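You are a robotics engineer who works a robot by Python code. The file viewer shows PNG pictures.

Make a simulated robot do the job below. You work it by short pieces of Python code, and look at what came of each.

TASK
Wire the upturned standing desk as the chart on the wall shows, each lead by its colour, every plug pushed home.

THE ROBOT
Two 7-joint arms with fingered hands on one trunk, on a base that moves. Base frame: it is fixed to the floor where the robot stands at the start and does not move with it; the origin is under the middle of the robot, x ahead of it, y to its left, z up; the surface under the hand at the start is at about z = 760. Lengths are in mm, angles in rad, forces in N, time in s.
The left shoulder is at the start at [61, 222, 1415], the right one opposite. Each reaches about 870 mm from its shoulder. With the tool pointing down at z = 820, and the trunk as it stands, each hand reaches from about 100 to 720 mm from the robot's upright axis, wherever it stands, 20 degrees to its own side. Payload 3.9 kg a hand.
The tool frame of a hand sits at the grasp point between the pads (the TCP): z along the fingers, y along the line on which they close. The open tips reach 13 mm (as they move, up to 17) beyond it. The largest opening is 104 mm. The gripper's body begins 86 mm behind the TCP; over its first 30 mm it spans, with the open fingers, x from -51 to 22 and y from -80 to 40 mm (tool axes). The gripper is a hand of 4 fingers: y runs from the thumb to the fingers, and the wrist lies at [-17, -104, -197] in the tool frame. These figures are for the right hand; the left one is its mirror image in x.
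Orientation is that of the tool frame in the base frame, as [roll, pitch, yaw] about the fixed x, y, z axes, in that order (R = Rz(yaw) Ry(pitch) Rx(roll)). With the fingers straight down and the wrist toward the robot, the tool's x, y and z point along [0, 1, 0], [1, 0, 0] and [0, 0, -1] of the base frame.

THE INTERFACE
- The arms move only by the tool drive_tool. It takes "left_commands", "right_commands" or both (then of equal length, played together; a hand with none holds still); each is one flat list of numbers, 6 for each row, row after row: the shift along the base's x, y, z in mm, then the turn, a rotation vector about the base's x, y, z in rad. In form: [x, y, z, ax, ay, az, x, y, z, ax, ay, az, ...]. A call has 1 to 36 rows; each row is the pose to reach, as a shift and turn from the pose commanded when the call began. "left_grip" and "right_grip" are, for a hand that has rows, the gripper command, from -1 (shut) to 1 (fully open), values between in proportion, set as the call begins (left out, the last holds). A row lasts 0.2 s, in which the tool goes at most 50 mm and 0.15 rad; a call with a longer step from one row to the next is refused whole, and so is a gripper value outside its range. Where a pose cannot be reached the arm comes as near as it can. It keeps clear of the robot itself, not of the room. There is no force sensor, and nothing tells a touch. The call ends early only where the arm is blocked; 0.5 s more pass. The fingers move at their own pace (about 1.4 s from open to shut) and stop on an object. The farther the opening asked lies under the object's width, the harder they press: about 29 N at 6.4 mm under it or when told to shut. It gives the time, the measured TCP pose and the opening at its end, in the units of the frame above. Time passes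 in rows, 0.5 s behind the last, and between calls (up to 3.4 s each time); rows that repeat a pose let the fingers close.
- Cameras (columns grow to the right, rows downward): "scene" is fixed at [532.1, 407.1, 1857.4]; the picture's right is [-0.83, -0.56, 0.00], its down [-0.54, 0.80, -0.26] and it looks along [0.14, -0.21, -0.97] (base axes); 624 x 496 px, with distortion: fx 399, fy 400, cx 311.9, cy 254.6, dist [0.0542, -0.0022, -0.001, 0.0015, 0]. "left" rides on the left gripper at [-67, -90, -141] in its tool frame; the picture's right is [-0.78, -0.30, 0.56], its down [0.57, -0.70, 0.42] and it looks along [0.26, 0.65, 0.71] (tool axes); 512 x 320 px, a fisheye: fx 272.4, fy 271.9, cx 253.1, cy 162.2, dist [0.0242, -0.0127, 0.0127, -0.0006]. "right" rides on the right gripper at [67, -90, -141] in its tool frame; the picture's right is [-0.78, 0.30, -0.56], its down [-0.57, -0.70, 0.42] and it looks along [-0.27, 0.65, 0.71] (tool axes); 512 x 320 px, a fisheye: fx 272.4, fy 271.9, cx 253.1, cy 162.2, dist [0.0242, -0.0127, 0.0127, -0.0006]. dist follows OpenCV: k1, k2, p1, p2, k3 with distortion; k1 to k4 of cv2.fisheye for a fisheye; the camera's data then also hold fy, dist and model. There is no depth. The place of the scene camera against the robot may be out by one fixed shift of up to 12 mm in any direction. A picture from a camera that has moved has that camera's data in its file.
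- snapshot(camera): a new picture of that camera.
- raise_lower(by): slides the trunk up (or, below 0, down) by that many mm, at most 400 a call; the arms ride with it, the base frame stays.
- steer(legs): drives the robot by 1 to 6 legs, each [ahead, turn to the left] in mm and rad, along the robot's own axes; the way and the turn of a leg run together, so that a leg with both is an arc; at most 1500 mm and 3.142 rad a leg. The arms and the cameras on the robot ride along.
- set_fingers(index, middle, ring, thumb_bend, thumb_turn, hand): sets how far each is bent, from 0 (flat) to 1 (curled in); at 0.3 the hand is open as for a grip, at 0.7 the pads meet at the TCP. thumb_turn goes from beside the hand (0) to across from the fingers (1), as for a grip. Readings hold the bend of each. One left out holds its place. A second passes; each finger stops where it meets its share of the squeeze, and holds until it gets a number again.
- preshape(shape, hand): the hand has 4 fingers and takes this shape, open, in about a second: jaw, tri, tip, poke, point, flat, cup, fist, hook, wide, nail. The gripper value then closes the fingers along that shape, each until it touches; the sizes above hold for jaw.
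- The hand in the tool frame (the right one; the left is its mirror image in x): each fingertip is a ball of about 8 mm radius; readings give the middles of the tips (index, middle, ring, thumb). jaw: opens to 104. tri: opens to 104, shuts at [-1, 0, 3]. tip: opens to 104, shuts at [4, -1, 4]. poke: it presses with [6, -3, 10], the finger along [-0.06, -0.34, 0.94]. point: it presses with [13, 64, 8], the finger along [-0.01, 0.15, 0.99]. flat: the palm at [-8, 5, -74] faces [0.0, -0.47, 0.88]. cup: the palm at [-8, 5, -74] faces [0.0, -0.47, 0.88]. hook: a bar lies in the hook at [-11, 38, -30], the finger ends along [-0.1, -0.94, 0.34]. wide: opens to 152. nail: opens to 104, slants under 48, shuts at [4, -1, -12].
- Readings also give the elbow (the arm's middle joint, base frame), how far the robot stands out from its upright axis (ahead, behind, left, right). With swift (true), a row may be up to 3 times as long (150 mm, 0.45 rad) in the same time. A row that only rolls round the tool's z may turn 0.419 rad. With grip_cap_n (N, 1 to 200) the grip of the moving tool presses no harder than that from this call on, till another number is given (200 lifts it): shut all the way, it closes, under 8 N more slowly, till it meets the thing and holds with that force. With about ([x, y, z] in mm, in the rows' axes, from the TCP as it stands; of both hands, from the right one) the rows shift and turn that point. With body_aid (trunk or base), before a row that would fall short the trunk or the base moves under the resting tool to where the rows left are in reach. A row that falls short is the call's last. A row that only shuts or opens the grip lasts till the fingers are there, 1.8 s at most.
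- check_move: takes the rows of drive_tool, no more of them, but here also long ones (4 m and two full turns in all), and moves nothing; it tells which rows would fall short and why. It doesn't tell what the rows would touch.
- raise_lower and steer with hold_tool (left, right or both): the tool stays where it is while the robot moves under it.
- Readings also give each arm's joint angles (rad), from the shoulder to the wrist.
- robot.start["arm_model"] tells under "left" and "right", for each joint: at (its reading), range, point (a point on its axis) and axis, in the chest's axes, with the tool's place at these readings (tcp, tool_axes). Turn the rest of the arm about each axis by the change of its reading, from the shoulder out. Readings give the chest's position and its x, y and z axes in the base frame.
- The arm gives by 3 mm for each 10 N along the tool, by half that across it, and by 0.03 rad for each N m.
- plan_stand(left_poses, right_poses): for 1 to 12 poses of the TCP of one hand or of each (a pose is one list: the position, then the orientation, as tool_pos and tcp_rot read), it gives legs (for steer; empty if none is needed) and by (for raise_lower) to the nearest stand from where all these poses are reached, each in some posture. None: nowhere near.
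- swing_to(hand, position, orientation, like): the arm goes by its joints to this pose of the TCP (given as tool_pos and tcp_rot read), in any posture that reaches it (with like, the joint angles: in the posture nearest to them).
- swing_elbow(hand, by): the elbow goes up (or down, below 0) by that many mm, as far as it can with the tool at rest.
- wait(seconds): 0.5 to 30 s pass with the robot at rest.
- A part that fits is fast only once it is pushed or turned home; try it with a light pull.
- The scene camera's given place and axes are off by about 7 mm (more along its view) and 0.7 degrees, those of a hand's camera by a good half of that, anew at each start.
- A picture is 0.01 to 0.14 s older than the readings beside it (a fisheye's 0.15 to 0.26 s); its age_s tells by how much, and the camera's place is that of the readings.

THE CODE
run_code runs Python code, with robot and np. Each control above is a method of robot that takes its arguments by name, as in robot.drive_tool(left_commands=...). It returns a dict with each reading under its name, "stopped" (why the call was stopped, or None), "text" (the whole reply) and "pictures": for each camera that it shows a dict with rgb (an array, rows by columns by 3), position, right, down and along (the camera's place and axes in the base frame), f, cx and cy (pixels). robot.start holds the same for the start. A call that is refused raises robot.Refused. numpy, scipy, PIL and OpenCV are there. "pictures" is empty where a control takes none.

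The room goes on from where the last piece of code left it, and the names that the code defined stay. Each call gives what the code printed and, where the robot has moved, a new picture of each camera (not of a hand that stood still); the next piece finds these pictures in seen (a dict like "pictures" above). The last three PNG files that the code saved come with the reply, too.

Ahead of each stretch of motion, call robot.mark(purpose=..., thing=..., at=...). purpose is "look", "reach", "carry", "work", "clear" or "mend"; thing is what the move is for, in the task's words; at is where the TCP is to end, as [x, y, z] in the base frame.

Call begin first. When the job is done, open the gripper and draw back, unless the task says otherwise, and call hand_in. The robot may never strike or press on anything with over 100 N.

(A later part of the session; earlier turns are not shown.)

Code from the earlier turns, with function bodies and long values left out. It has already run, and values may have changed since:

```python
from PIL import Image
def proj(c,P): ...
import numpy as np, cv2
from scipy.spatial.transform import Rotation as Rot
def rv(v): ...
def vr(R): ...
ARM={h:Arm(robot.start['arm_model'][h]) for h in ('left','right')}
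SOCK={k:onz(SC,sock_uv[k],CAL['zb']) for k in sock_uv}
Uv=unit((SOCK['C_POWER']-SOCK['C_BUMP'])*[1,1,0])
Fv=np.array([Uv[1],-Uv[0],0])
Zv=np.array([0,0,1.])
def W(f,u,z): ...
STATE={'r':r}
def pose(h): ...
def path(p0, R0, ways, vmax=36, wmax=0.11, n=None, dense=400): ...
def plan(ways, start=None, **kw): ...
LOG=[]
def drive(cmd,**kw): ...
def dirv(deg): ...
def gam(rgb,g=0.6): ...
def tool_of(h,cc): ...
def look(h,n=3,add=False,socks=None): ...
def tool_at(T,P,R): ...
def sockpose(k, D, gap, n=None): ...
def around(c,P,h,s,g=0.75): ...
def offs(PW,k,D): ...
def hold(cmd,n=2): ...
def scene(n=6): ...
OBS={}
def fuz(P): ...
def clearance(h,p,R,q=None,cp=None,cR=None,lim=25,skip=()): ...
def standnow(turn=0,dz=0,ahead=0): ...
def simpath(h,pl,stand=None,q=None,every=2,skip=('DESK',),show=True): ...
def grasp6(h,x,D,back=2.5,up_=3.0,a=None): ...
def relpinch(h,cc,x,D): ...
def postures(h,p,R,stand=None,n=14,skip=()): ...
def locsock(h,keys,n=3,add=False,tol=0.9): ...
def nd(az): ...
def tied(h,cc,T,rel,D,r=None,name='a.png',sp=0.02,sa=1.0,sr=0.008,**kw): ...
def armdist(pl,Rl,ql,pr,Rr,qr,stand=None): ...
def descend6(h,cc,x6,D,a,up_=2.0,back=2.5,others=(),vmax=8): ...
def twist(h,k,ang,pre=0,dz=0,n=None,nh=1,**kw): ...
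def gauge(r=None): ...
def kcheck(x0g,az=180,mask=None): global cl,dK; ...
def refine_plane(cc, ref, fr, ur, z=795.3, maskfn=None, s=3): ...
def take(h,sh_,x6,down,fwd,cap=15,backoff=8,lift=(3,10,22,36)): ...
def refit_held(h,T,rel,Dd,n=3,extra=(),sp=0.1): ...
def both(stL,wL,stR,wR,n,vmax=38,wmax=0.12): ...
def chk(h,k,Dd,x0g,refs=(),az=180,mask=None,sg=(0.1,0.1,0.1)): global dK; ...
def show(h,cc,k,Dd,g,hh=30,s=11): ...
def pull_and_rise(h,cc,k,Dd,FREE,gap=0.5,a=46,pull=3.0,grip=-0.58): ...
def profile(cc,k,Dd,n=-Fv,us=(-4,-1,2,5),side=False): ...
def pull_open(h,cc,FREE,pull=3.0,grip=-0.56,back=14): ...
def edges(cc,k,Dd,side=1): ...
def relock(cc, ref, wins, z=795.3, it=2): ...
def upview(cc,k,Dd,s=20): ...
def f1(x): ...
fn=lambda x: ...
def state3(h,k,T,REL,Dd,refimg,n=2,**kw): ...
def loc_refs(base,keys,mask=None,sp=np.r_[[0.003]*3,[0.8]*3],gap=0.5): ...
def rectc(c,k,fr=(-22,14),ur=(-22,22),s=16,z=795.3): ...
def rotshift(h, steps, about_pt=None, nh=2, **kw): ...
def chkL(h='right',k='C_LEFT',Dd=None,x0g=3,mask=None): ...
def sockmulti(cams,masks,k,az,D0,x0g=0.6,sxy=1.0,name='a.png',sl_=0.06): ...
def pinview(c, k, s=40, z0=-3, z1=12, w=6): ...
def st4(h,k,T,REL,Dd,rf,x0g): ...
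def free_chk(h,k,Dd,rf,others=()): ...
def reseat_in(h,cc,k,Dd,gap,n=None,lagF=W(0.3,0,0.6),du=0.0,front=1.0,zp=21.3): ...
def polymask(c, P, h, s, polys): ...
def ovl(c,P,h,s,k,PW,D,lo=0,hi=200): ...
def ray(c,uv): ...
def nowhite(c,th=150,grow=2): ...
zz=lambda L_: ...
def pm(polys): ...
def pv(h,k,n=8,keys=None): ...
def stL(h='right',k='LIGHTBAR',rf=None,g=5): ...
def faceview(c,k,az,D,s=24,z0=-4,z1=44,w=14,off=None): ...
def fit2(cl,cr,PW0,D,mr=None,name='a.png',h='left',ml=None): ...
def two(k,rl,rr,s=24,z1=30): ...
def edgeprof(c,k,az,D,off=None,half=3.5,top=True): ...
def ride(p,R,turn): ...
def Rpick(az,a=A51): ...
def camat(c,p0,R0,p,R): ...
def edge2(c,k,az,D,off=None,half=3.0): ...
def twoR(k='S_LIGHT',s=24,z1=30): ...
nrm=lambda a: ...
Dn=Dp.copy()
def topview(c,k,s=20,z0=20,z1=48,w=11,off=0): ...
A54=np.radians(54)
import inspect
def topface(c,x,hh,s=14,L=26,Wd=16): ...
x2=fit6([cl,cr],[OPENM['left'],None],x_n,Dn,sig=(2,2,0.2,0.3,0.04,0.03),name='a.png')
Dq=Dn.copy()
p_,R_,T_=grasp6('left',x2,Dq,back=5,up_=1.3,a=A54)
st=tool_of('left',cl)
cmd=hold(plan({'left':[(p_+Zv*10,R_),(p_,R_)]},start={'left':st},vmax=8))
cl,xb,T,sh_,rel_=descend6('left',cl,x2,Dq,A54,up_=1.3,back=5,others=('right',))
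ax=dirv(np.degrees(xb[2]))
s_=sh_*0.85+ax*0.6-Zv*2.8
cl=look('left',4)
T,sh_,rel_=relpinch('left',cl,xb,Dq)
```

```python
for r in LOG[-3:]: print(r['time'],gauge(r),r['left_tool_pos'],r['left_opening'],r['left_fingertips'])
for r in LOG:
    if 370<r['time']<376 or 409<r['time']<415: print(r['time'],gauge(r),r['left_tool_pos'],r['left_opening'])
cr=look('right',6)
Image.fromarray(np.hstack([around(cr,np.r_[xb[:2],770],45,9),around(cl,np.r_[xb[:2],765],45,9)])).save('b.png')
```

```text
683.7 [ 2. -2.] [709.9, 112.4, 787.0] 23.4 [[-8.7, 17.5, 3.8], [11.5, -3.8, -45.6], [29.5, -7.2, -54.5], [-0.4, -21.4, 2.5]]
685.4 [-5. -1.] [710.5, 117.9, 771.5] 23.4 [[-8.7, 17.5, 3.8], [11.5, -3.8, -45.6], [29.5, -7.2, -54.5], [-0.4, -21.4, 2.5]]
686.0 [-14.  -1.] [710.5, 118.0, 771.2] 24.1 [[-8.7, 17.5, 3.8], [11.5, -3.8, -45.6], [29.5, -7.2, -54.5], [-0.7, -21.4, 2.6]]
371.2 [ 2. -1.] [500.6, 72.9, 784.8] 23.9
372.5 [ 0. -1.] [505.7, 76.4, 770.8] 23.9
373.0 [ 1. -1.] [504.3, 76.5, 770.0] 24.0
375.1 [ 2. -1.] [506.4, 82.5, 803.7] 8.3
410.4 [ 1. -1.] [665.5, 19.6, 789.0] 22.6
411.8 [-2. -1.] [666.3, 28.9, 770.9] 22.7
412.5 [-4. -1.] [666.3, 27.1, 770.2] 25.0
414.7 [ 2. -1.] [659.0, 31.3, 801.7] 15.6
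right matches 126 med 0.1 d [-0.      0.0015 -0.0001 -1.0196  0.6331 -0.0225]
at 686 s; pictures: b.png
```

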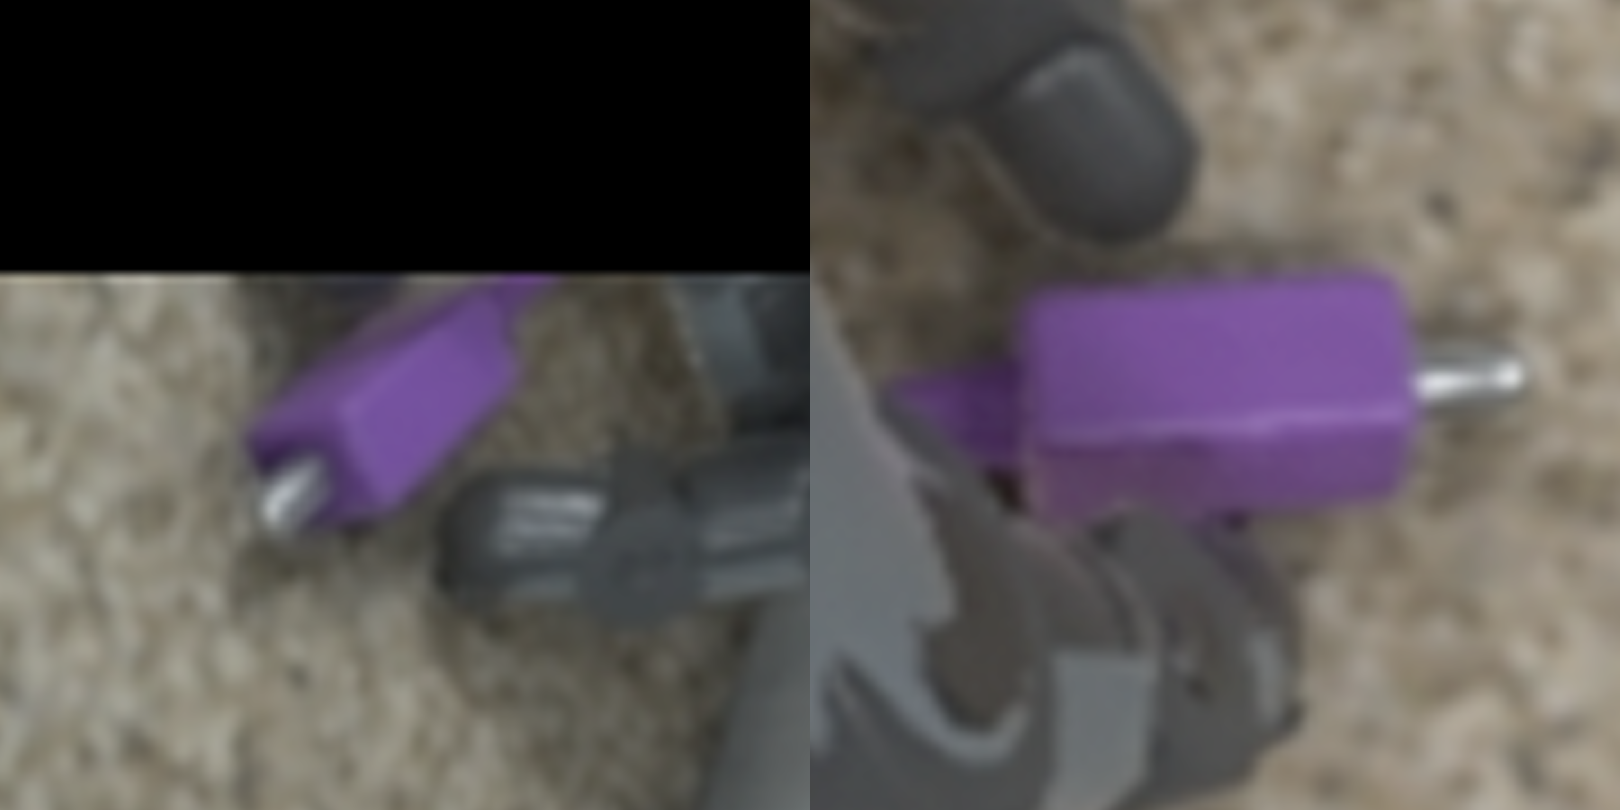

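```python
r=take('left',sh_*0.85,xb,-4.0,0.3,cap=15)
cl,T,PW=refit_held('left',T,[5,0.2,-3],Dq)
Image.fromarray(around(cl,PW[0],60,8)).save('c.png')
```

```text
t 686.6 stopped None chest [188.0, 22.8, 1173.2] base [184.9, 24.6, 0.472]
left [710.2, 117.9, 771.8] [718.3 -48.2] [-3.012, 0.568, 1.728] open 22.0 q [1.438, 0.468, -2.072, 1.494, 0.077, -0.182, 2.574] elbow [409.4, 417.9, 1149.0] tips [-8.1, 18.1, 4.9] [1.0, -19.8, 2.2]
t 688.6 stopped None chest [189.0, 21.5, 1169.3] base [184.9, 24.6, 0.472]
left [709.6, 128.3, 805.9] [720.1 -37.9] [-3.006, 0.569, 1.728] open 5.0 q [1.543, 0.536, -2.089, 1.607, 0.182, -0.182, 2.525] elbow [407.5, 428.5, 1178.3] tips [-7.2, 8.0, 3.6] [1.0, -15.2, 2.9]
left matches 291 med 0.09 d [-0.0003 -0.0007 -0.0004 -0.2201 -0.6319  0.8254]
in hand change [-0.37   0.406 -0.141 -0.019  0.048 -0.055] sd [0.069 0.087 0.169 0.012 0.012 0.006] rms [11.5]
rel [ 4.73  0.92 -2.9 ]
in hand change [-0.109  0.658  0.03  -0.002 -0.023 -0.018] sd [0.075 0.09  0.166 0.012 0.012 0.007] rms [12.8]
rel [ 4.81  0.95 -3.08]
in hand change [-0.266  0.655  0.081 -0.     0.013  0.001] sd [0.068 0.088 0.17  0.011 0.012 0.006] rms [13.1]
rel [ 4.77  0.85 -2.86]
[[-0.429 -0.897 -0.103]
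 [ 0.899 -0.435  0.046]
 [-0.086 -0.073  0.994]] tool-plug angle 51.0
at 689 s; pictures: scene, left, a.png, b.png, c.png
```

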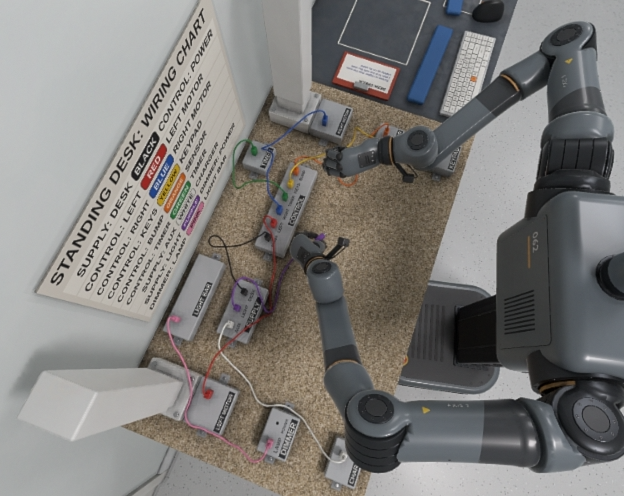

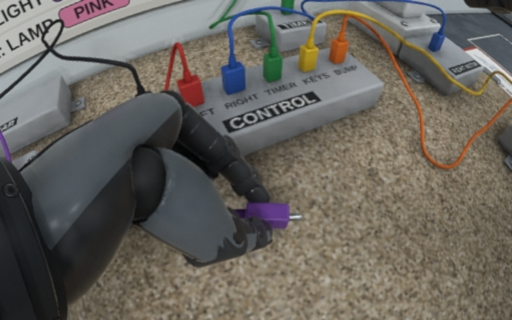

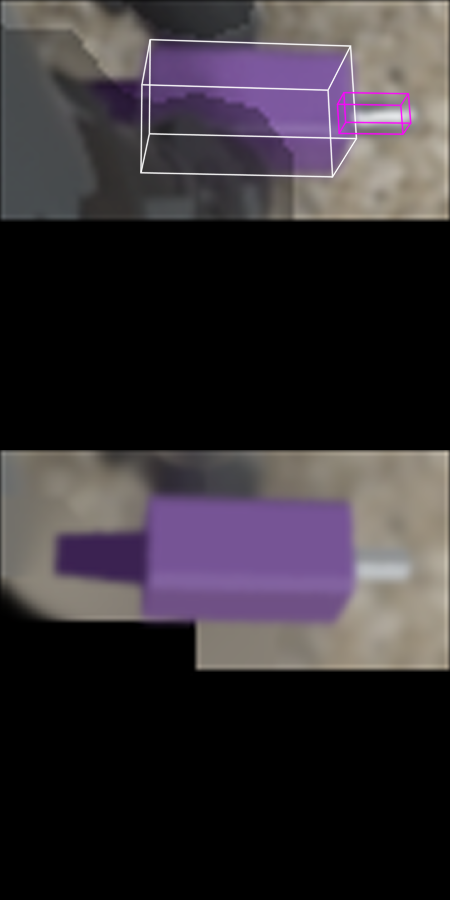

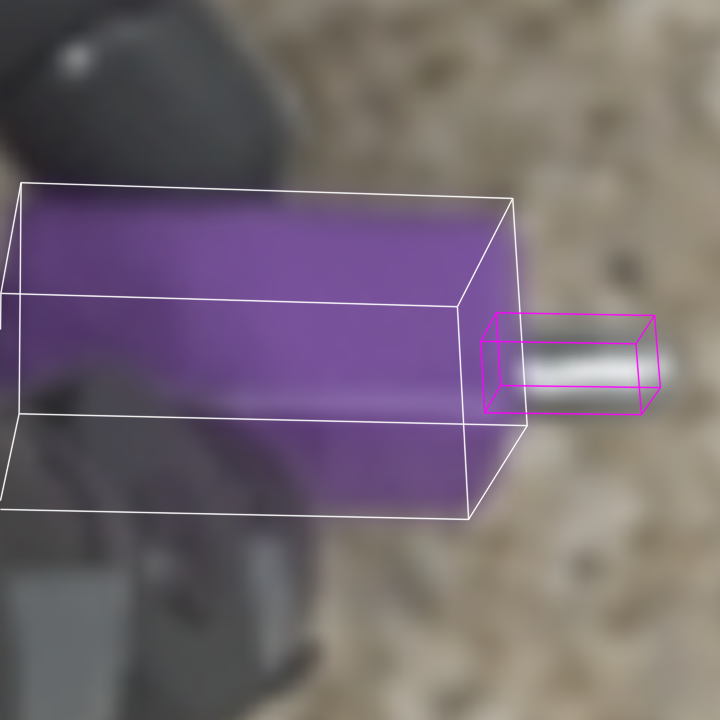

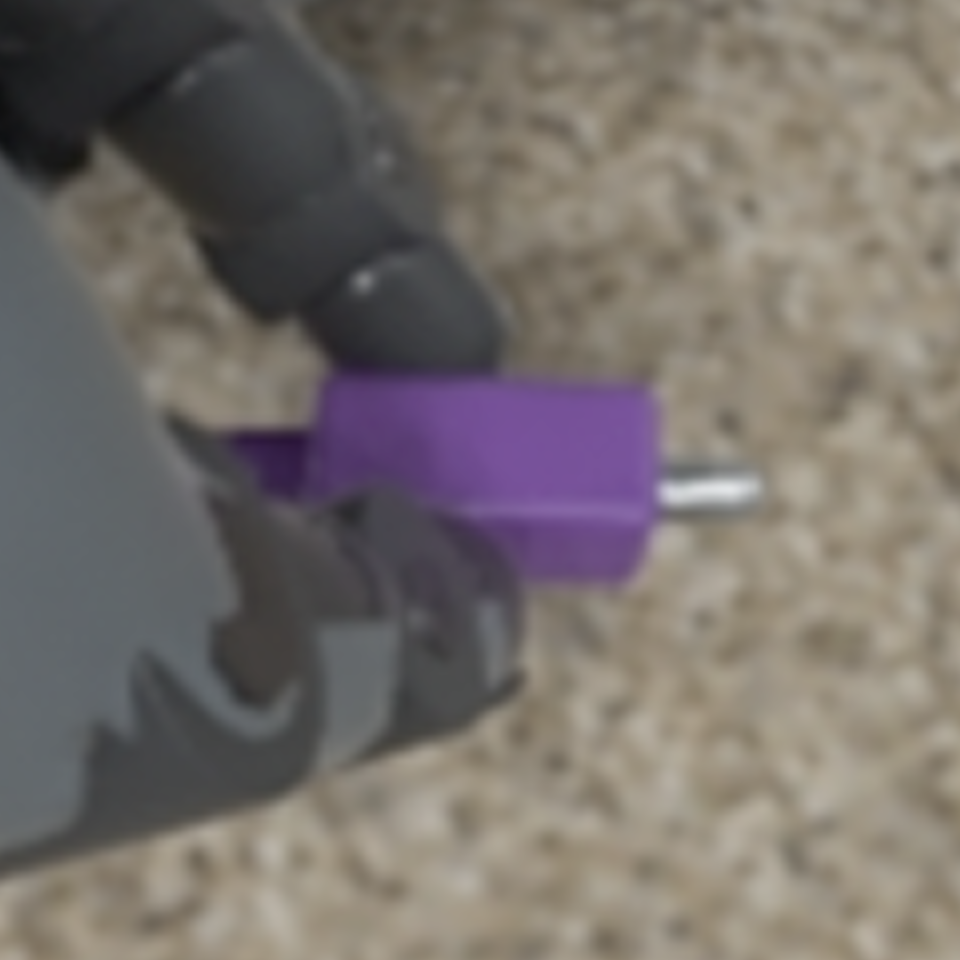

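```python
sc=scene(8)
Image.fromarray(around(sc,W(770,170,790),75,7)).save('a.png')
Image.fromarray(around(sc,W(680,400,790),85,6)).save('b.png')
for k in ['S_DESK','S_LIGHT','S_AUX','D_POWER','D_LAMP','CHARGER','LMOTOR','LIGHTBAR','C_POWER','C_LEFT']: print(k,np.round(fuz(SOCK[k]),1))
print({k:(np.round(v[0]).tolist(),np.round(v[1]).tolist()) for k,v in OBS.items()})
```

```text
S_DESK [847.8 163.9 795.3]
S_LIGHT [848.  209.1 795.3]
S_AUX [847.9 254.3 795.3]
D_POWER [647.3 428.2 795.3]
D_LAMP [647.2 472.4 795.3]
CHARGER [476.5 435.4 795.3]
LMOTOR [828.  425.  795.3]
LIGHTBAR [983.3 289.2 795.3]
C_POWER [847.7   3.7 795.3]
C_LEFT [847.7 -38.4 795.3]
{'CONTROL': ([788.0, -235.0, 700.0], [876.0, 35.0, 795.0]), 'TIMERBOX': ([929.0, -260.0, 700.0], [1008.0, -180.0, 795.0]), 'RMOTORBOX': ([761.0, -463.0, 700.0], [859.0, -348.0, 795.0]), 'SENSORBOX': ([598.0, -447.0, 700.0], [673.0, -366.0, 795.0]), 'KEYPADBOX': ([427.0, -433.0, 700.0], [500.0, -353.0, 795.0]), 'SUPPLY': ([788.0, 131.0, 700.0], [876.0, 283.0, 795.0]), 'LIGHTBARBOX': ([929.0, 106.0, 700.0], [1003.0, 328.0, 795.0]), 'LMOTORBOX': ([758.0, 393.0, 700.0], [860.0, 500.0, 795.0]), 'DIMMER': ([601.0, 391.0, 700.0], [669.0, 502.0, 795.0]), 'CHARGERBOX': ([430.0, 401.0, 700.0], [502.0, 496.0, 795.0]), 'RLEG': ([893.0, -468.0, 700.0], [990.0, -388.0, 1260.0]), 'LLEG': ([885.0, 408.0, 700.0], [998.0, 503.0, 1260.0]), 'RPLATE': ([860.0, -475.0, 700.0], [1020.0, -345.0, 806.0]), 'LPLATE': ([860.0, 385.0, 700.0], [1025.0, 510.0, 806.0]), 'WALL': ([1032.0, -2000.0, 0.0], [1200.0, 2000.0, 2500.0]), 'DESK': ([391.0, -1200.0, 700.0], [1035.0, 520.0, 759.0]), 'P_C_TIMER': ([840.0, -131.0, 795.0], [856.0, -115.0, 822.0]), 'Q_C_TIMER': ([844.0, -127.0, 795.0], [852.0, -119.0, 845.0]), 'P_TIMER': ([975.0, -230.0, 795.0], [991.0, -214.0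, 822.0]), 'Q_TIMER': ([979.0, -226.0, 795.0], [987.0, -218.0, 845.0]), 'P_C_BUMP': ([840.0, -215.0, 795.0], [856.0, -199.0, 822.0]), 'Q_C_BUMP': ([844.0, -211.0, 795.0], [852.0, -203.0, 845.0]), 'P_SENSOR': ([639.0, -420.0, 795.0], [655.0, -404.0, 822.0]), 'Q_SENSOR': ([643.0, -416.0, 795.0], [651.0, -408.0, 845.0]), 'P_C_RIGHT': ([840.0, -91.0, 795.0], [856.0, -71.0, 822.0]), 'Q_C_RIGHT': ([844.0, -85.0, 795.0], [852.0, -77.0, 845.0]), 'P_RMOTOR': ([820.0, -397.0, 795.0], [836.0, -377.0, 822.0]), 'Q_RMOTOR': ([824.0, -391.0, 795.0], [832.0, -383.0, 845.0]), 'ORARCH': ([640.0, -425.0, 795.0], [700.0, -400.0, 875.0]), 'P_S_DESK': ([840.0, 156.0, 795.0], [856.0, 172.0, 822.0]), 'Q_S_DESK': ([844.0, 160.0, 795.0], [852.0, 168.0, 845.0]), 'P_C_KEYS': ([839.0, -173.0, 795.0], [855.0, -157.0, 822.0]), 'Q_C_KEYS': ([843.0, -169.0, 795.0], [851.0, -161.0, 845.0]), 'P_KEYPAD': ([469.0, -406.0, 795.0], [485.0, -390.0, 822.0]), 'Q_KEYPAD': ([473.0, -402.0, 795.0], [481.0, -394.0, 845.0]), 'P_C_POWER': ([840.0, -4.0, 795.0], [856.0, 12.0, 822.0]), 'Q_C_POWER': ([844.0, -0.0, 795.0], [852.0, 8.0, 845.0]), 'P_CHARGER': ([469.0, 427.0, 795.0], [485.0, 443.0, 822.0]), 'Q_CHARGER': ([473.0, 431.0, 795.0], [481.0, 439.0, 845.0]), 'P_C_LEFT': ([840.0, -48.0, 795.0], [856.0, -28.0, 822.0]), 'Q_C_LEFT': ([844.0, -42.0, 795.0], [852.0, -34.0, 845.0]), 'P_S_AUX': ([840.0, 246.0, 795.0], [856.0, 262.0, 822.0]), 'Q_S_AUX': ([844.0, 250.0, 795.0], [852.0, 258.0, 845.0]), 'P_LMOTOR': ([820.0, 415.0, 795.0], [836.0, 435.0, 822.0]), 'Q_LMOTOR': ([824.0, 421.0, 795.0], [832.0, 429.0, 845.0]), 'P_LIGHTBAR': ([975.0, 281.0, 795.0], [991.0, 297.0, 822.0]), 'Q_LIGHTBAR': ([979.0, 285.0, 795.0], [987.0, 293.0, 845.0]), 'P_D_LAMP': ([639.0, 464.0, 795.0], [655.0, 480.0, 822.0]), 'Q_D_LAMP': ([643.0, 468.0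, 795.0], [651.0, 476.0, 845.0]), 'P_S_LIGHT': ([840.0, 201.0, 795.0], [856.0, 217.0, 822.0]), 'Q_S_LIGHT': ([844.0, 205.0, 795.0], [852.0, 213.0, 845.0])}
at 689 s; pictures: a.png, b.png
```

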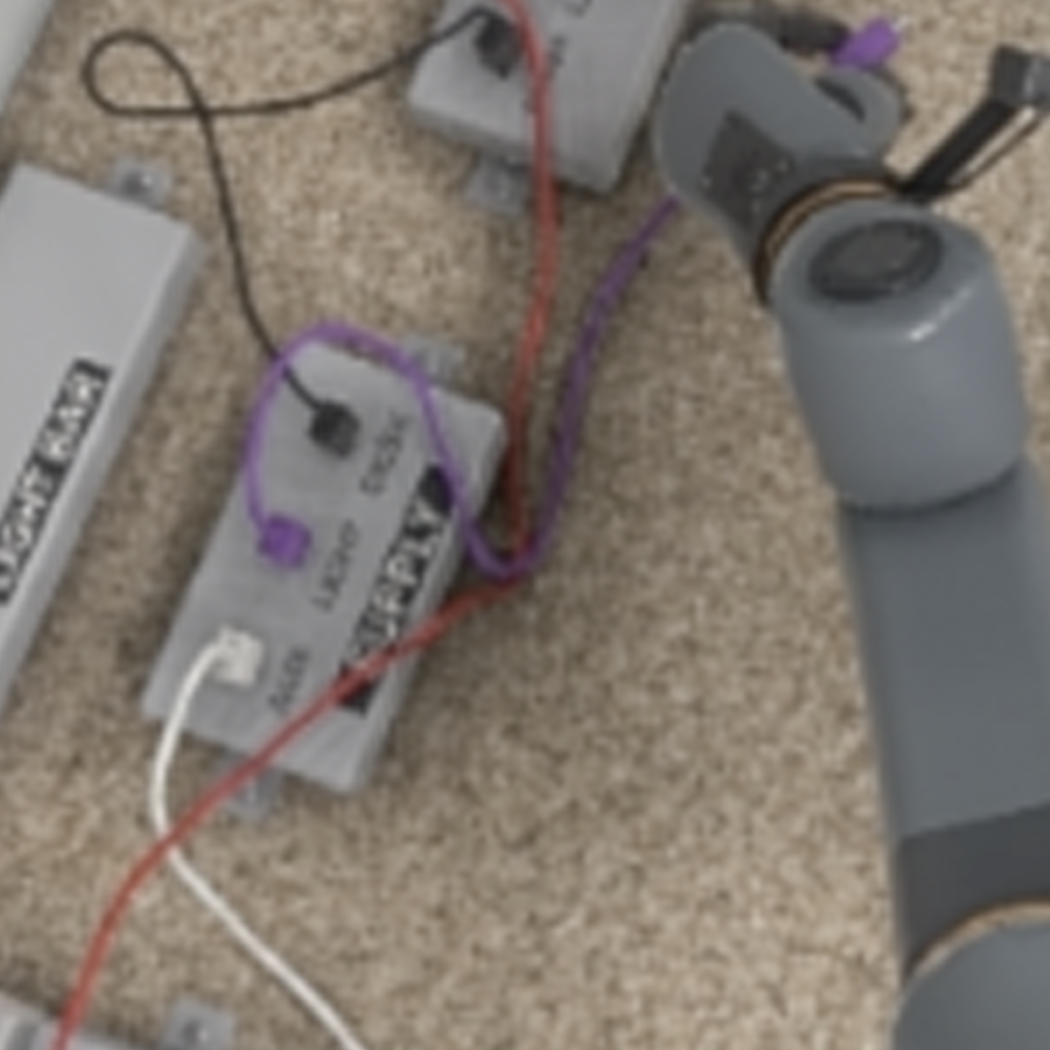

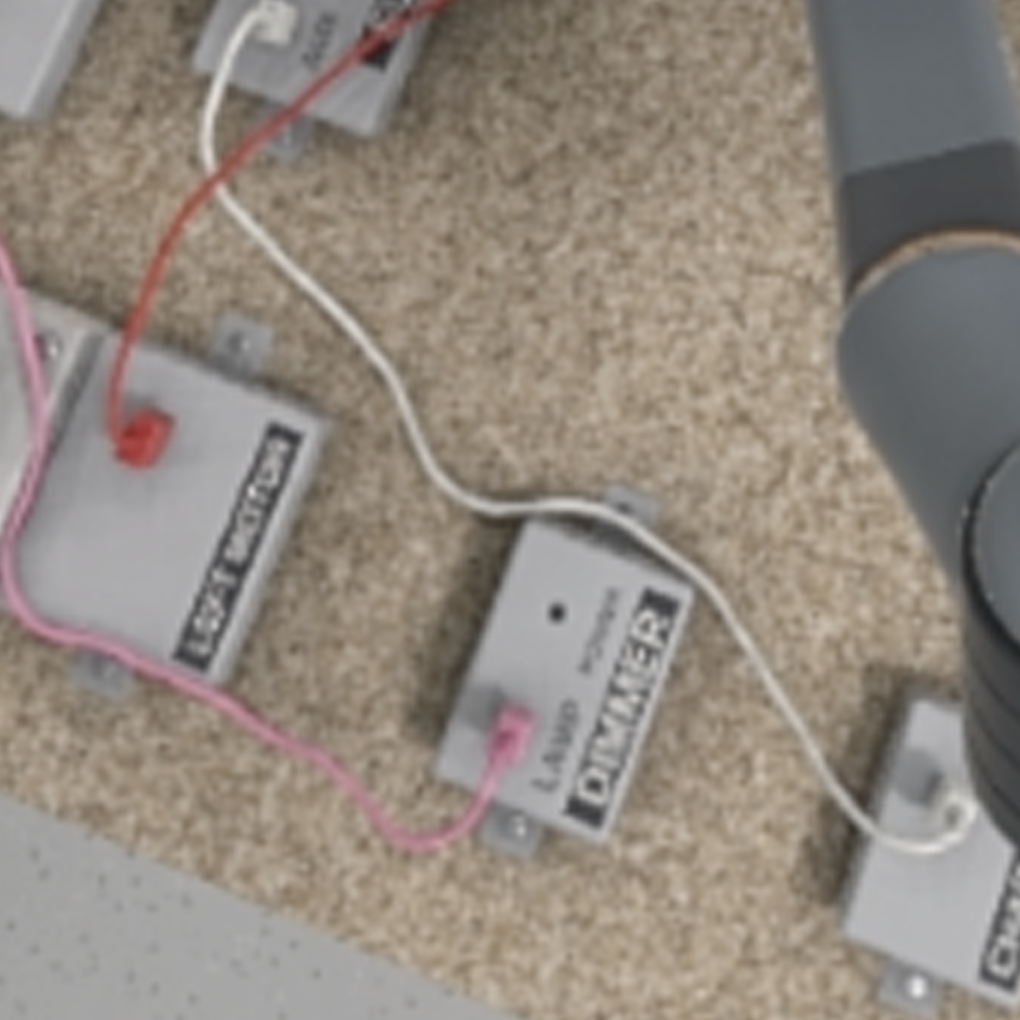

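```python
for r in LOG:
    if abs(r['time']-626.6)<0.1 or abs(r['time']-619.2)<0.1: print(r['time'],r['left_joint angles'],r['left_elbow'],r['right_joint angles'],np.round(fuz(np.array(r['right_tool_pos']))),r['right_tcp_rot'],r['chest position'],r['robot x, y, heading'])
k='D_POWER'
pS,RS=tool_at(T,*sockpose(k,Dq,10,n=nd(180)))
print(np.round(fuz(pS)),np.round(fuz(RS.T),2))
postures('left',pS,RS)
st=tool_of('left',cl)
w=vr(RS@st[1].T);print('turn',np.round(fuz(w),2),np.linalg.norm(w))
Rm=lambda f:rv(w*f)@st[1]
ways=[(W(670,-10,900),Rm(0.2)),(W(610,90,980),Rm(0.5)),(W(615,300,960),Rm(0.85)),(pS+W(-2,-15,60),RS),(pS,RS)]
simpath('left',path(*st,ways),every=1)
print(STATE['r']['right_joint angles'],np.round(fuz(pose('right')[1].T),2))
```

```text
619.2 [0.646, 0.719, -0.724, 1.009, -0.922, 1.0, 0.689] [74.1, 465.7, 1016.8] [0.925, 0.976, -1.41, 1.735, -0.113, -0.157, 0.497] [714. 323. 869.] [2.88, 0.764, -2.507] [188.6, 21.9, 1175.7] [189.5, 25.1, 0.861]
626.6 [0.621, 0.646, -0.693, 0.888, -0.846, 1.058, 0.552] [85.7, 458.1, 1000.9] [0.927, 0.976, -1.412, 1.735, -0.113, -0.157, 0.497] [713. 320. 872.] [2.879, 0.768, -2.51] [187.1, 20.7, 1175.6] [189.5, 25.1, 0.861]
[644. 427. 838.] [[ 0.6   0.34  0.73]
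 [ 0.19 -0.94  0.28]
 [ 0.78 -0.03 -0.63]]
[-0.02, 0.4, 0.38, 1.81, 1.51, -1.34, -1.98] [195.0, 335.0, 907.0] {'DIMMER': ('th1', 27), 'CHARGERBOX': ('cam', 33), 'P_CHARGER': ('cam', 35), 'Q_CHARGER': ('cam', 31), 'P_D_LAMP': ('th1', 14), 'Q_D_LAMP': ('th2', 12)}
[-0.08, 0.59, 0.26, 1.81, 1.67, -1.17, -1.99] [169.0, 375.0, 932.0] {'DIMMER': ('th1', 27), 'CHARGERBOX': ('cam', 33), 'P_CHARGER': ('cam', 35), 'Q_CHARGER': ('cam', 31), 'P_D_LAMP': ('th1', 14), 'Q_D_LAMP': ('th2', 12)}
[-0.08, 0.59, 0.26, 1.81, 1.67, -1.17, -1.99] [169.0, 375.0, 932.0] {'DIMMER': ('th1', 27), 'CHARGERBOX': ('cam', 33), 'P_CHARGER': ('cam', 35), 'Q_CHARGER': ('cam', 31), 'P_D_LAMP': ('th1', 14), 'Q_D_LAMP': ('th2', 12)}
[0.01, 1.32, -0.29, 1.72, 2.59, -0.67, -2.4] [167.0, 488.0, 1090.0] {'DIMMER': ('th1', 27), 'CHARGERBOX': ('cam', 33), 'P_CHARGER': ('cam', 35), 'Q_CHARGER': ('cam', 31), 'P_D_LAMP': ('th1', 14), 'Q_D_LAMP': ('th2', 12)}
[0.01, 0.4, 0.39, 1.42, -1.56, 1.35, 0.79] [206.0, 338.0, 908.0] {'DIMMER': ('th1', 27), 'CHARGERBOX': ('cam', 33), 'P_CHARGER': ('cam', 35), 'Q_CHARGER': ('cam', 31), 'P_D_LAMP': ('th1', 14), 'Q_D_LAMP': ('th2', 12)}
[-0.08, 0.99, -0.2, 1.47, -0.78, 0.87, 0.58] [156.0, 444.0, 1003.0] {'DIMMER': ('th1', 27), 'CHARGERBOX': ('cam', 33), 'P_CHARGER': ('cam', 35), 'Q_CHARGER': ('cam', 31), 'P_D_LAMP': ('th1', 14), 'Q_D_LAMP': ('th2', 12)}
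[-0.05, 1.15, -0.38, 1.52, -0.5, 0.76, 0.43] [158.0, 467.0, 1040.0] {'DIMMER': ('th1', 27), 'CHARGERBOX': ('cam', 33), 'P_CHARGER': ('cam', 35), 'Q_CHARGER': ('cam', 31), 'P_D_LAMP': ('th1', 14), 'Q_D_LAMP': ('th2', 12)}
[0.05, 1.35, -0.66, 1.6, -0.09, 0.67, 0.17] [171.0, 488.0, 1089.0] {'DIMMER': ('th1', 27), 'CHARGERBOX': ('cam', 33), 'P_CHARGER': ('cam', 35), 'Q_CHARGER': ('cam', 31), 'P_D_LAMP': ('th1', 14), 'Q_D_LAMP': ('th2', 12)}
[0.07, 1.37, -0.7, 1.61, -0.04, 0.66, 0.14] [173.0, 490.0, 1096.0] {'DIMMER': ('th1', 27), 'CHARGERBOX': ('cam', 33), 'P_CHARGER': ('cam', 35), 'Q_CHARGER': ('cam', 31), 'P_D_LAMP': ('th1', 14), 'Q_D_LAMP': ('th2', 12)}
[0.09, 1.38, -0.72, 1.62, -0.01, 0.66, 0.12] [174.0, 491.0, 1099.0] {'DIMMER': ('th1', 27), 'CHARGERBOX': ('cam', 33), 'P_CHARGER': ('cam', 35), 'Q_CHARGER': ('cam', 31), 'P_D_LAMP': ('th1', 14), 'Q_D_LAMP': ('th2', 12)}
[0.25, 1.49, -0.98, 1.68, 0.25, 0.65, -0.07] [190.0, 499.0, 1131.0] {'DIMMER': ('th1', 27), 'CHARGERBOX': ('cam', 33), 'P_CHARGER': ('cam', 35), 'Q_CHARGER': ('cam', 31), 'P_D_LAMP': ('th1', 14), 'Q_D_LAMP': ('th2', 12)}
[0.35, 1.53, -1.11, 1.7, 0.35, 0.65, -0.14] [197.0, 501.0, 1144.0] {'DIMMER': ('th1', 27), 'CHARGERBOX': ('cam', 33), 'P_CHARGER': ('cam', 35), 'Q_CHARGER': ('cam', 31), 'P_D_LAMP': ('th1', 14), 'Q_D_LAMP': ('th2', 12)}
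[0.44, 1.55, -1.22, 1.72, 0.43, 0.65, -0.2] [204.0, 502.0, 1153.0] {'DIMMER': ('th1', 27), 'CHARGERBOX': ('cam', 33), 'P_CHARGER': ('cam', 35), 'Q_CHARGER': ('cam', 31), 'P_D_LAMP': ('th1', 14), 'Q_D_LAMP': ('th2', 12)}
turn [ 0.85 -1.27 -0.87] 1.7595345122554455
0 [713. -37. 819.] [ 1.53  0.59 -2.03  1.7   0.31 -0.26  2.32] e 0 elb [ 487.  337. 1182.] {}
1 [700. -31. 847.] [ 1.58  0.67 -2.02  1.83  0.31 -0.33  2.25] e 0 elb [ 479.  352. 1202.] {}
2 [685. -21. 875.] [ 1.63  0.75 -2.01  1.96  0.29 -0.4   2.16] e 0 elb [ 468.  367. 1223.] {}
3 [671. -11. 899.] [ 1.66  0.83 -2.    2.08  0.27 -0.46  2.08] e 0 elb [ 454.  382. 1238.] {}
4 [656.   3. 920.] [ 1.69  0.92 -2.    2.19  0.25 -0.5   2.  ] e 0 elb [ 438.  398. 1252.] {}
5 [642.  20. 942.] [ 1.73  1.02 -2.01  2.29  0.22 -0.53  1.9 ] e 0 elb [ 416.  416. 1265.] {}
6 [628.  41. 961.] [ 1.75  1.14 -2.03  2.38  0.18 -0.53  1.8 ] e 0 elb [ 389.  434. 1275.] {}
7 [618.  64. 974.] [ 1.76  1.26 -2.05  2.46  0.13 -0.51  1.69] e 0 elb [ 359.  452. 1279.] {}
8 [610.  88. 980.] [ 1.74  1.37 -2.08  2.48  0.05 -0.48  1.59] e 15 elb [ 329.  467. 1276.] {}
9 [606. 116. 979.] [ 1.69  1.49 -2.09  2.48 -0.07 -0.41  1.5 ] e 27 elb [ 296.  480. 1269.] {}
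10 [604. 150. 978.] [ 1.61  1.62 -2.07  2.48 -0.22 -0.29  1.45] e 13 elb [ 258.  489. 1260.] {}
11 [603. 184. 975.] [ 1.42  1.73 -1.92  2.44 -0.45 -0.14  1.51] e 0 elb [ 224.  494. 1250.] {}
12 [604. 218. 972.] [ 0.54  1.77 -1.    2.36 -0.6   0.02  1.55] e 0 elb [ 188.  498. 1221.] {}
13 [607. 252. 967.] [-0.05  1.69 -0.4   2.27 -0.55  0.14  1.33] e 0 elb [ 158.  497. 1190.] {}
14 [612. 286. 963.] [-0.23  1.58 -0.22  2.18 -0.56  0.27  1.17] e 0 elb [ 139.  494. 1161.] {}
15 [619. 318. 956.] [-0.25  1.47 -0.17  2.07 -0.58  0.4   1.04] e 0 elb [ 130.  489. 1134.] {}
16 [627. 350. 944.] [-0.23  1.39 -0.17  1.96 -0.59  0.51  0.93] e 0 elb [ 130.  485. 1111.] {}
17 [634. 379. 929.] [-0.19  1.32 -0.19  1.84 -0.59  0.61  0.81] e 0 elb [ 133.  481. 1089.] {}
18 [641. 405. 907.] [-0.14  1.23 -0.21  1.71 -0.6   0.71  0.68] e 0 elb [ 141.  475. 1066.] {}
19 [644. 420. 877.] [-0.1   1.16 -0.26  1.6  -0.6   0.77  0.57] e 0 elb [ 149.  468. 1046.] {}
20 [645. 426. 851.] [-0.08  1.11 -0.29  1.53 -0.6   0.79  0.52] e 0 elb [ 154.  462. 1032.] {'P_D_LAMP': ('th1', 24), 'Q_D_LAMP': ('th2', 15)}
21 [644. 427. 838.] [-0.07  1.09 -0.31  1.5  -0.61  0.8   0.49] e 0 elb [ 157.  459. 1026.] {'P_D_LAMP': ('th1', 14), 'Q_D_LAMP': ('th2', 12)}
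[-0.419, 1.431, -0.243, 2.344, -0.4, -0.644, 0.707] [[-0.45  0.46 -0.77]
 [ 0.51  0.83  0.2 ]
 [ 0.73 -0.3  -0.61]]
at 689 s; pictures: none, as the robot has not moved
```

```python
cr=look('right',4);pr0,Rr0=tool_of('right',cr)
for r in LOG:
    if abs(r['time']-626.6)<0.1:
        p_o=np.array(r['right_tool_pos']);R_o=Rot.from_euler('xyz',r['right_tcp_rot']).as_matrix()
c_o=camat(cr,pr0,Rr0,p_o,R_o);print('old cam',np.round(fuz(c_o['position'])),np.round(fuz(c_o['along']),2),np.round(proj(c_o,SOCK['D_LAMP'])),np.round(fuz(R_o.T),2))
print('now cam',np.round(fuz(cr['position'])),np.round(fuz(cr['along']),2))
def sidepose(az,dist,zc,left):
    # camera at az/dist from the socket, its axis 'left' degrees to the right of the socket
    a0=np.degrees(np.arctan2(c_o['along']@Uv,c_o['along']@Fv));R=rv(Zv*np.radians(az-180-left-a0))@R_o
    c=camat(cr,pr0,Rr0,np.zeros(3),R);pc=SOCK[k]+nd(az)*dist;pc[2]=zc
    return pc-c['position'],R
for az,dist,left in [(235,230,15),(240,230,20),(245,240,20),(250,250,15),(255,250,20),(240,260,12)]:
    p,R=sidepose(az,dist,856,left);c=camat(cr,pr0,Rr0,p,R)
    cp,cR=standnow();q,e=ARM['right'].ik(cR.T@(p-cp),cR.T@R,np.array(STATE['r']['right_joint angles']),it=80,null=0.02)
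    print(az,dist,left,'tool',np.round(fuz(p)),'cam',np.round(fuz(c['position'])),'px',np.round(proj(c,SOCK[k])),np.round(q,2),round(e),clearance('right',p,R,q,cp,cR,lim=40))
for az in (170,175,180,185,190):
    p,R=tool_at(T,*sockpose(k,Dq,-9,n=nd(az)));c=camat(cl,*st,p,R);print(az,np.round(fuz(c['position'])),clearance('left',p,R,lim=40))
ways=[(W(716,15,865),Rm(0.22)),(W(712,150,925),Rm(0.6)),(W(685,300,980),Rm(0.9)),(pS+W(4,-22,140),RS)]
simpath('left',path(*st,ways),every=1)
```

```text
right matches 145 med 0.1 d [-0.0003  0.0009 -0.0009 -1.3647  0.083   0.1755]
old cam [646. 159. 910.] [ 0.2   0.96 -0.19] [206. 113.] [[-0.66 -0.28 -0.69]
 [-0.54  0.82  0.19]
 [ 0.52  0.5  -0.69]]
now cam [ 572. -217.  952.] [ 0.98  0.2  -0.1 ]
235 230 15 tool [669. 324. 818.] cam [515. 240. 856.] px [230.  94.] [ 0.73  0.05 -1.31  1.34 -0.35 -0.85  0.42] 0 {'DIMMER': ('idx2', 39)}
240 230 20 tool [685. 314. 818.] cam [532. 229. 856.] px [228.  71.] [ 0.74  0.09 -1.29  1.35 -0.33 -0.82  0.41] 0 {}
245 240 20 tool [691. 308. 818.] cam [546. 211. 856.] px [231.  71.] [ 0.74  0.15 -1.28  1.39 -0.27 -0.73  0.34] 0 {}
250 250 15 tool [688. 315. 818.] cam [562. 193. 856.] px [235.  93.] [ 0.77  0.22 -1.3   1.42 -0.14 -0.56  0.2 ] 0 {}
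255 250 20 tool [709. 308. 818.] cam [583. 187. 856.] px [233.  70.] [ 0.8   0.24 -1.28  1.4  -0.1  -0.52  0.18] 0 {}
240 260 12 tool [657. 308. 818.] cam [517. 203. 856.] px [239. 107.] [ 0.7   0.17 -1.31  1.48 -0.29 -0.75  0.31] 0 {}
170 [495. 521. 833.] {'DIMMER': ('th1', 8), 'CHARGERBOX': ('cam', 22), 'P_D_LAMP': ('th2', 1), 'Q_D_LAMP': ('th2', 7)}
175 [487. 507. 833.] {'DIMMER': ('th1', 8), 'CHARGERBOX': ('cam', 16), 'P_D_LAMP': ('th2', 4), 'Q_D_LAMP': ('th2', 10)}
180 [481. 493. 833.] {'DIMMER': ('th1', 8), 'CHARGERBOX': ('cam', 14), 'P_CHARGER': ('cam', 27), 'Q_CHARGER': ('cam', 30), 'P_D_LAMP': ('th2', 7), 'Q_D_LAMP': ('th2', 12)}
185 [476. 478. 833.] {'DIMMER': ('th1', 8), 'CHARGERBOX': ('cam', 14), 'P_CHARGER': ('cam', 13), 'Q_CHARGER': ('cam', 15), 'P_D_LAMP': ('th2', 9), 'Q_D_LAMP': ('th2', 15)}
190 [472. 463. 833.] {'DIMMER': ('th1', 8), 'CHARGERBOX': ('cam', 14), 'P_CHARGER': ('cam', -1), 'Q_CHARGER': ('cam', 0), 'P_D_LAMP': ('th2', 12), 'Q_D_LAMP': ('th2', 18)}
0 [720. -33. 814.] [ 1.52  0.58 -2.04  1.67  0.3  -0.24  2.32] e 0 elb [ 487.  336. 1177.] {}
1 [719. -21. 830.] [ 1.54  0.64 -2.02  1.74  0.29 -0.28  2.23] e 0 elb [ 481.  348. 1188.] {}
2 [717.  -7. 846.] [ 1.56  0.7  -2.01  1.8   0.27 -0.31  2.14] e 0 elb [ 473.  362. 1199.] {}
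3 [716.   9. 860.] [ 1.57  0.77 -2.    1.86  0.24 -0.33  2.05] e 0 elb [ 463.  376. 1208.] {}
4 [715.  26. 872.] [ 1.57  0.83 -1.99  1.91  0.19 -0.35  1.97] e 0 elb [ 452.  390. 1213.] {}
5 [715.  44. 883.] [ 1.56  0.9  -1.98  1.95  0.14 -0.35  1.88] e 0 elb [ 439.  405. 1216.] {}
6 [715.  64. 892.] [ 1.54  0.97 -1.97  1.98  0.08 -0.34  1.8 ] e 0 elb [ 425.  419. 1218.] {}
7 [715.  85. 900.] [ 1.52  1.04 -1.95  2.01  0.01 -0.33  1.72] e 0 elb [ 409.  434. 1218.] {}
8 [714. 107. 909.] [ 1.49  1.12 -1.93  2.03 -0.06 -0.3   1.65] e 0 elb [ 390.  448. 1217.] {}
9 [713. 131. 917.] [ 1.45  1.2  -1.89  2.05 -0.15 -0.25  1.59] e 0 elb [ 369.  461. 1216.] {}
10 [712. 155. 927.] [ 1.39  1.28 -1.83  2.06 -0.24 -0.19  1.53] e 0 elb [ 346.  473. 1213.] {}
11 [709. 182. 940.] [ 1.3   1.38 -1.73  2.06 -0.34 -0.11  1.48] e 0 elb [ 319.  485. 1209.] {}
12 [704. 211. 954.] [ 1.15  1.47 -1.56  2.06 -0.44 -0.01  1.43] e 0 elb [ 287.  494. 1200.] {}
13 [698. 241. 967.] [ 0.89  1.53 -1.27  2.05 -0.48  0.1   1.32] e 0 elb [ 254.  501. 1186.] {}
14 [692. 272. 977.] [ 0.6   1.56 -0.96  2.04 -0.43  0.2   1.13] e 0 elb [ 224.  503. 1172.] {}
15 [684. 304. 980.] [ 0.35  1.56 -0.71  2.01 -0.35  0.3   0.91] e 0 elb [ 200.  502. 1162.] {}
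16 [674. 336. 980.] [ 0.16  1.57 -0.54  1.97 -0.27  0.39  0.76] e 0 elb [ 180.  501. 1159.] {}
17 [663. 368. 979.] [ 0.    1.57 -0.39  1.92 -0.21  0.49  0.63] e 0 elb [ 163.  498. 1159.] {}
18 [653. 393. 978.] [-0.1   1.57 -0.3   1.87 -0.19  0.57  0.55] e 0 elb [ 152.  496. 1158.] {}
19 [648. 405. 978.] [-0.14  1.56 -0.26  1.85 -0.18  0.62  0.51] e 0 elb [ 148.  495. 1157.] {}
at 689 s; pictures: none, as the robot has not moved
```

```python
pV,RV=sidepose(245,255,878,18);print(np.round(fuz(pV)))
ways=[(W(716,15,865),Rm(0.22)),(W(712,150,925),Rm(0.6)),(W(688,290,975),Rm(0.9)),(pS+W(6,-30,135),RS)]
waysR=[(W(655,95,905),RV)]
cmd=plan({'left':ways,'right':waysR},start={'left':st,'right':(pr0,Rr0)},vmax=32,wmax=0.10)
n=len(cmd['left_commands'])//6;print(n)
pl=path(*st,ways,n=n);prr=path(pr0,Rr0,waysR,n=n)
cp,cR=standnow();ql=np.array(STATE['r']['left_joint angles']);qr=np.array(STATE['r']['right_joint angles'])
for i in range(n):
    ql,e=ARM['left'].ik(cR.T@(pl[i][0]-cp),cR.T@pl[i][1],ql,it=10,null=0.02);qr,e2=ARM['right'].ik(cR.T@(prr[i][0]-cp),cR.T@prr[i][1],qr,it=10,null=0.02)
    if i%3==0 or i==n-1: print(i,np.round(fuz(pl[i][0])),np.round(fuz(prr[i][0])),np.round(qr,2),round(e2),armdist(*pl[i],ql,*prr[i],qr),clearance('right',*prr[i],qr,cp,cR))
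print(robot.check_move(**cmd)['text'][:600])
```

```text
[681. 300. 840.]
21
0 [720. -34. 813.] [ 747. -208.  930.] [-0.39  1.43 -0.28  2.35 -0.41 -0.65  0.71] 0 (118, 'cam', 'palmI') {}
3 [717.   6. 858.] [ 733. -162.  927.] [-0.22  1.43 -0.46  2.39 -0.4  -0.68  0.66] 0 (106, 'idx3', 'idx3') {}
6 [715.  58. 889.] [ 719. -114.  923.] [-0.04  1.38 -0.65  2.42 -0.36 -0.71  0.57] 0 (96, 'idx3', 'idx3') {}
9 [714. 121. 914.] [704. -67. 919.] [ 0.11  1.29 -0.81  2.43 -0.32 -0.75  0.46] 0 (106, 'idx3', 'idx3') {}
12 [707. 191. 944.] [690. -19. 915.] [ 0.24  1.18 -0.94  2.42 -0.27 -0.78  0.37] 0 (129, 'idx3', 'idx3') {}
15 [692. 272. 974.] [675.  29. 911.] [ 0.36  1.07 -1.05  2.39 -0.21 -0.8   0.29] 0 (166, 'idx3', 'idx3') {}
18 [664. 362. 974.] [661.  77. 907.] [ 0.46  0.95 -1.13  2.33 -0.16 -0.81  0.23] 0 (206, 'idx3', 'idx3') {}
20 [650. 397. 973.] [655.  95. 905.] [ 0.49  0.91 -1.16  2.31 -0.14 -0.81  0.2 ] 0 (222, 'idx3', 'idx3') {}
every row is in reach
left fingertips at the last pose, as now bent (base frame): [[545.0, 525.0, 967.0], [504.0, 534.0, 1015.0], [507.0, 545.0, 1032.0], [539.0, 549.0, 967.0]]
right fingertips at the last pose, as now bent (base frame): [[607.0, 261.0, 902.0], [595.0, 224.0, 946.0], [604.0, 220.0, 964.0], [623.0, 223.0, 901.0]]
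at 689 s; pictures: scene
```

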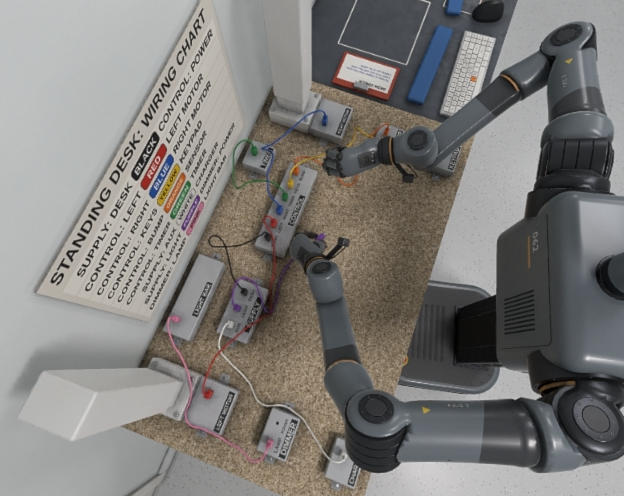

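```python
robot.mark(purpose='carry',thing='purple lead plug to the dimmer POWER socket',at=[float(v) for v in ways[-1][0]])
r=drive(cmd)
sc=scene(6)
Image.fromarray(around(sc,W(760,270,830),120,4.5)).save('a.png')
```

```text
t 693.3 stopped None chest [187.5, 22.4, 1172.4] base [184.9, 24.5, 0.472]
left [543.0, 536.7, 974.2] [651.6 397.8] [2.726, -0.811, 0.738] open 4.9 q [-0.12, 1.408, -0.195, 1.805, -0.459, 0.653, 0.707] elbow [31.2, 509.6, 1116.3] tips [-7.2, 8.0, 3.6] [0.0, -14.3, 3.6]
right [617.2, 242.1, 908.6] [656.3  94. ] [2.868, 0.765, -3.067] open 21.4 q [0.454, 0.885, -1.119, 2.314, -0.122, -0.815, 0.159] elbow [559.6, -258.7, 1001.1] tips [8.3, 18.8, 4.3] [-0.8, -21.7, 3.4]
at 694 s; pictures: scene, right, left, a.png
```

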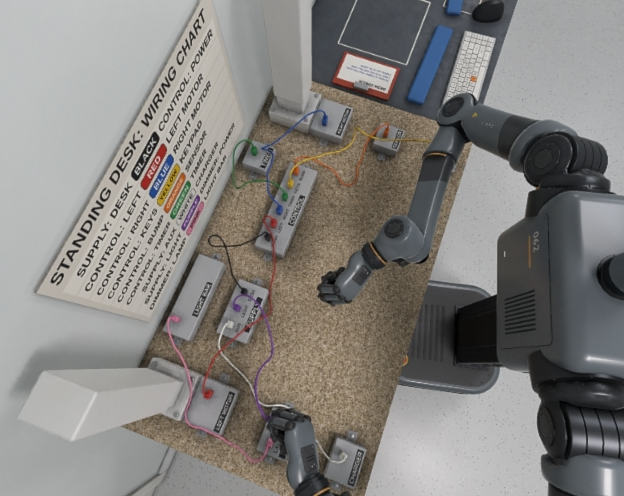

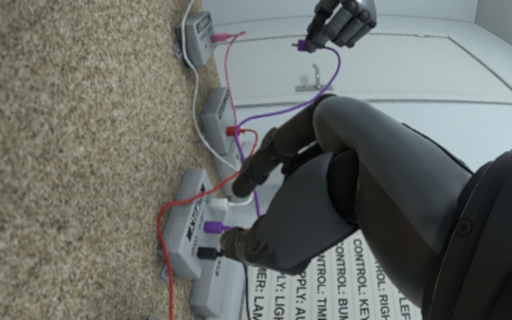

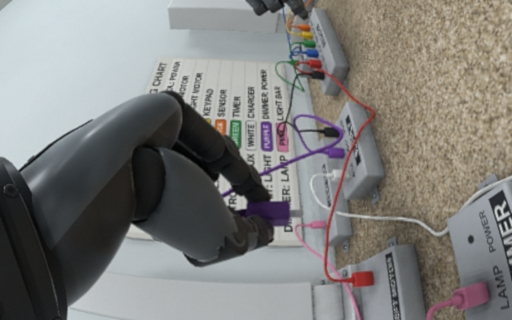

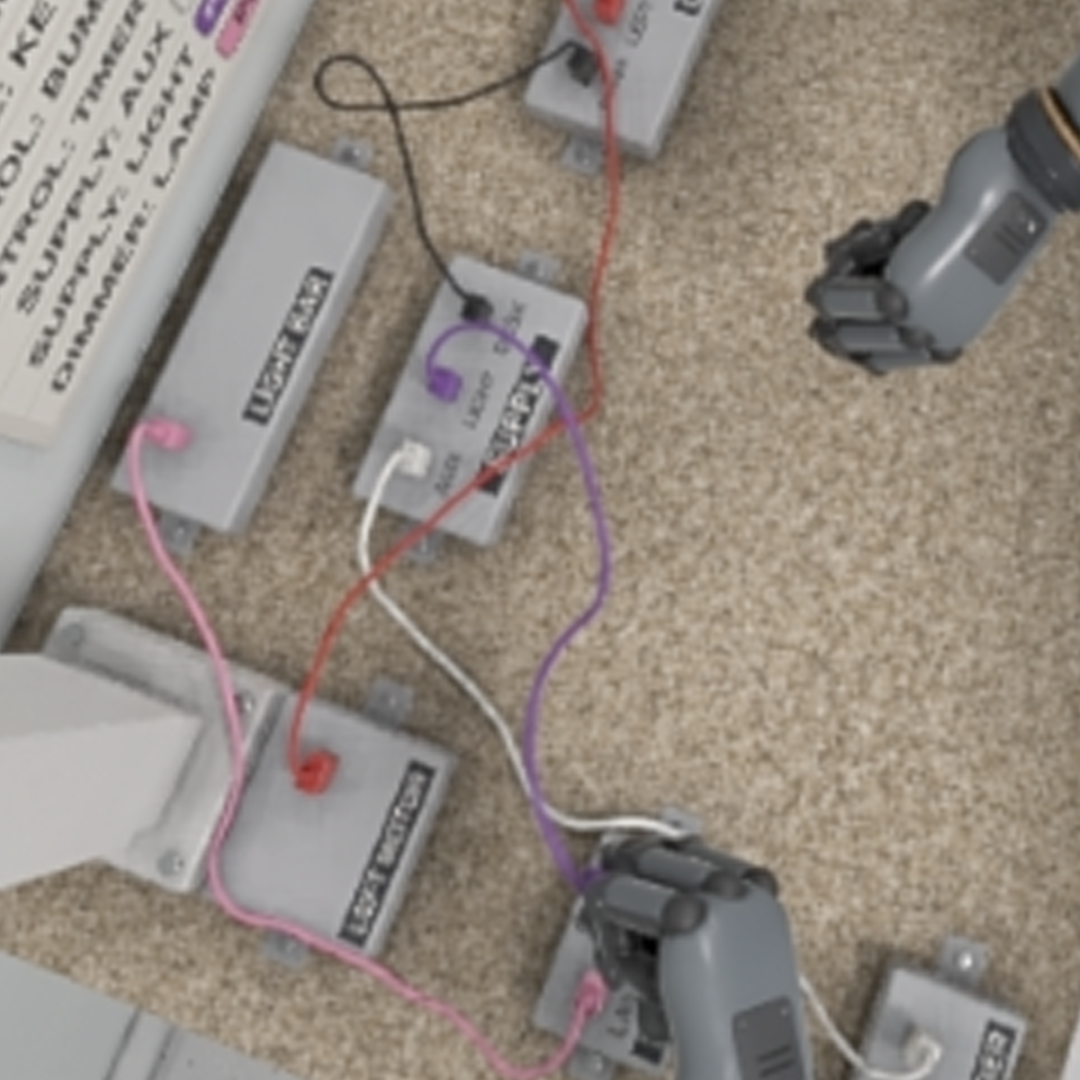

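```python
cl=locsock('left',['D_POWER'],5);cr=look('right',5)
for i in range(3): T,PW=tied('left',cl,T,[4.8,0.6,-3],Dq,sp=0.1,sa=1.5,sr=0.02)
print(offs(PW,k,Dq),'tool-plug angle',round(np.degrees(np.arccos(T[1][2,0])),1))
Image.fromarray(np.hstack([around(cl,PW[0],45,9),around(cr,PW[0],45,9)])).save('b.png')
im=cv2.resize(gam(cr['rgb'],0.75),None,fx=2.5,fy=2.5,interpolation=cv2.INTER_CUBIC)
# lead points seen in the scene picture, at several heights, drawn into the right picture
u0,v0=proj(sc,W(760,270,830))
for (x_,y_),col in [((603,590),(255,0,0)),((545,675),(0,255,0)),((532,770),(255,255,0))]:
    d=ray(sc,(u0+(x_/4.5-120),v0+(y_/4.5-120))) if False else None
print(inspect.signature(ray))
Image.fromarray(im).save('c.png')
```

```text
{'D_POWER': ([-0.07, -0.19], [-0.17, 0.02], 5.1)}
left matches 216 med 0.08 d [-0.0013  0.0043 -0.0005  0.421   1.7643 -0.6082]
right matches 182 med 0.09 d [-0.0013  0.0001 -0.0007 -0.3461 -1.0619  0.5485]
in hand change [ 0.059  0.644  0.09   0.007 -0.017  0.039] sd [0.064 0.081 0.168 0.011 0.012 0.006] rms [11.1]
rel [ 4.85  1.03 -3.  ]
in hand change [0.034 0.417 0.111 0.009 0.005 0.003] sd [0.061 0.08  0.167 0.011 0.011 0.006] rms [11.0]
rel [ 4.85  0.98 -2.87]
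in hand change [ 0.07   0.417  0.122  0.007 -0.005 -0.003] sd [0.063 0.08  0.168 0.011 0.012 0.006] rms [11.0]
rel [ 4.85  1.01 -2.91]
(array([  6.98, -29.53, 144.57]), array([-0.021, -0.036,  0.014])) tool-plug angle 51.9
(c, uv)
at 694 s; pictures: a.png, b.png, c.png
```

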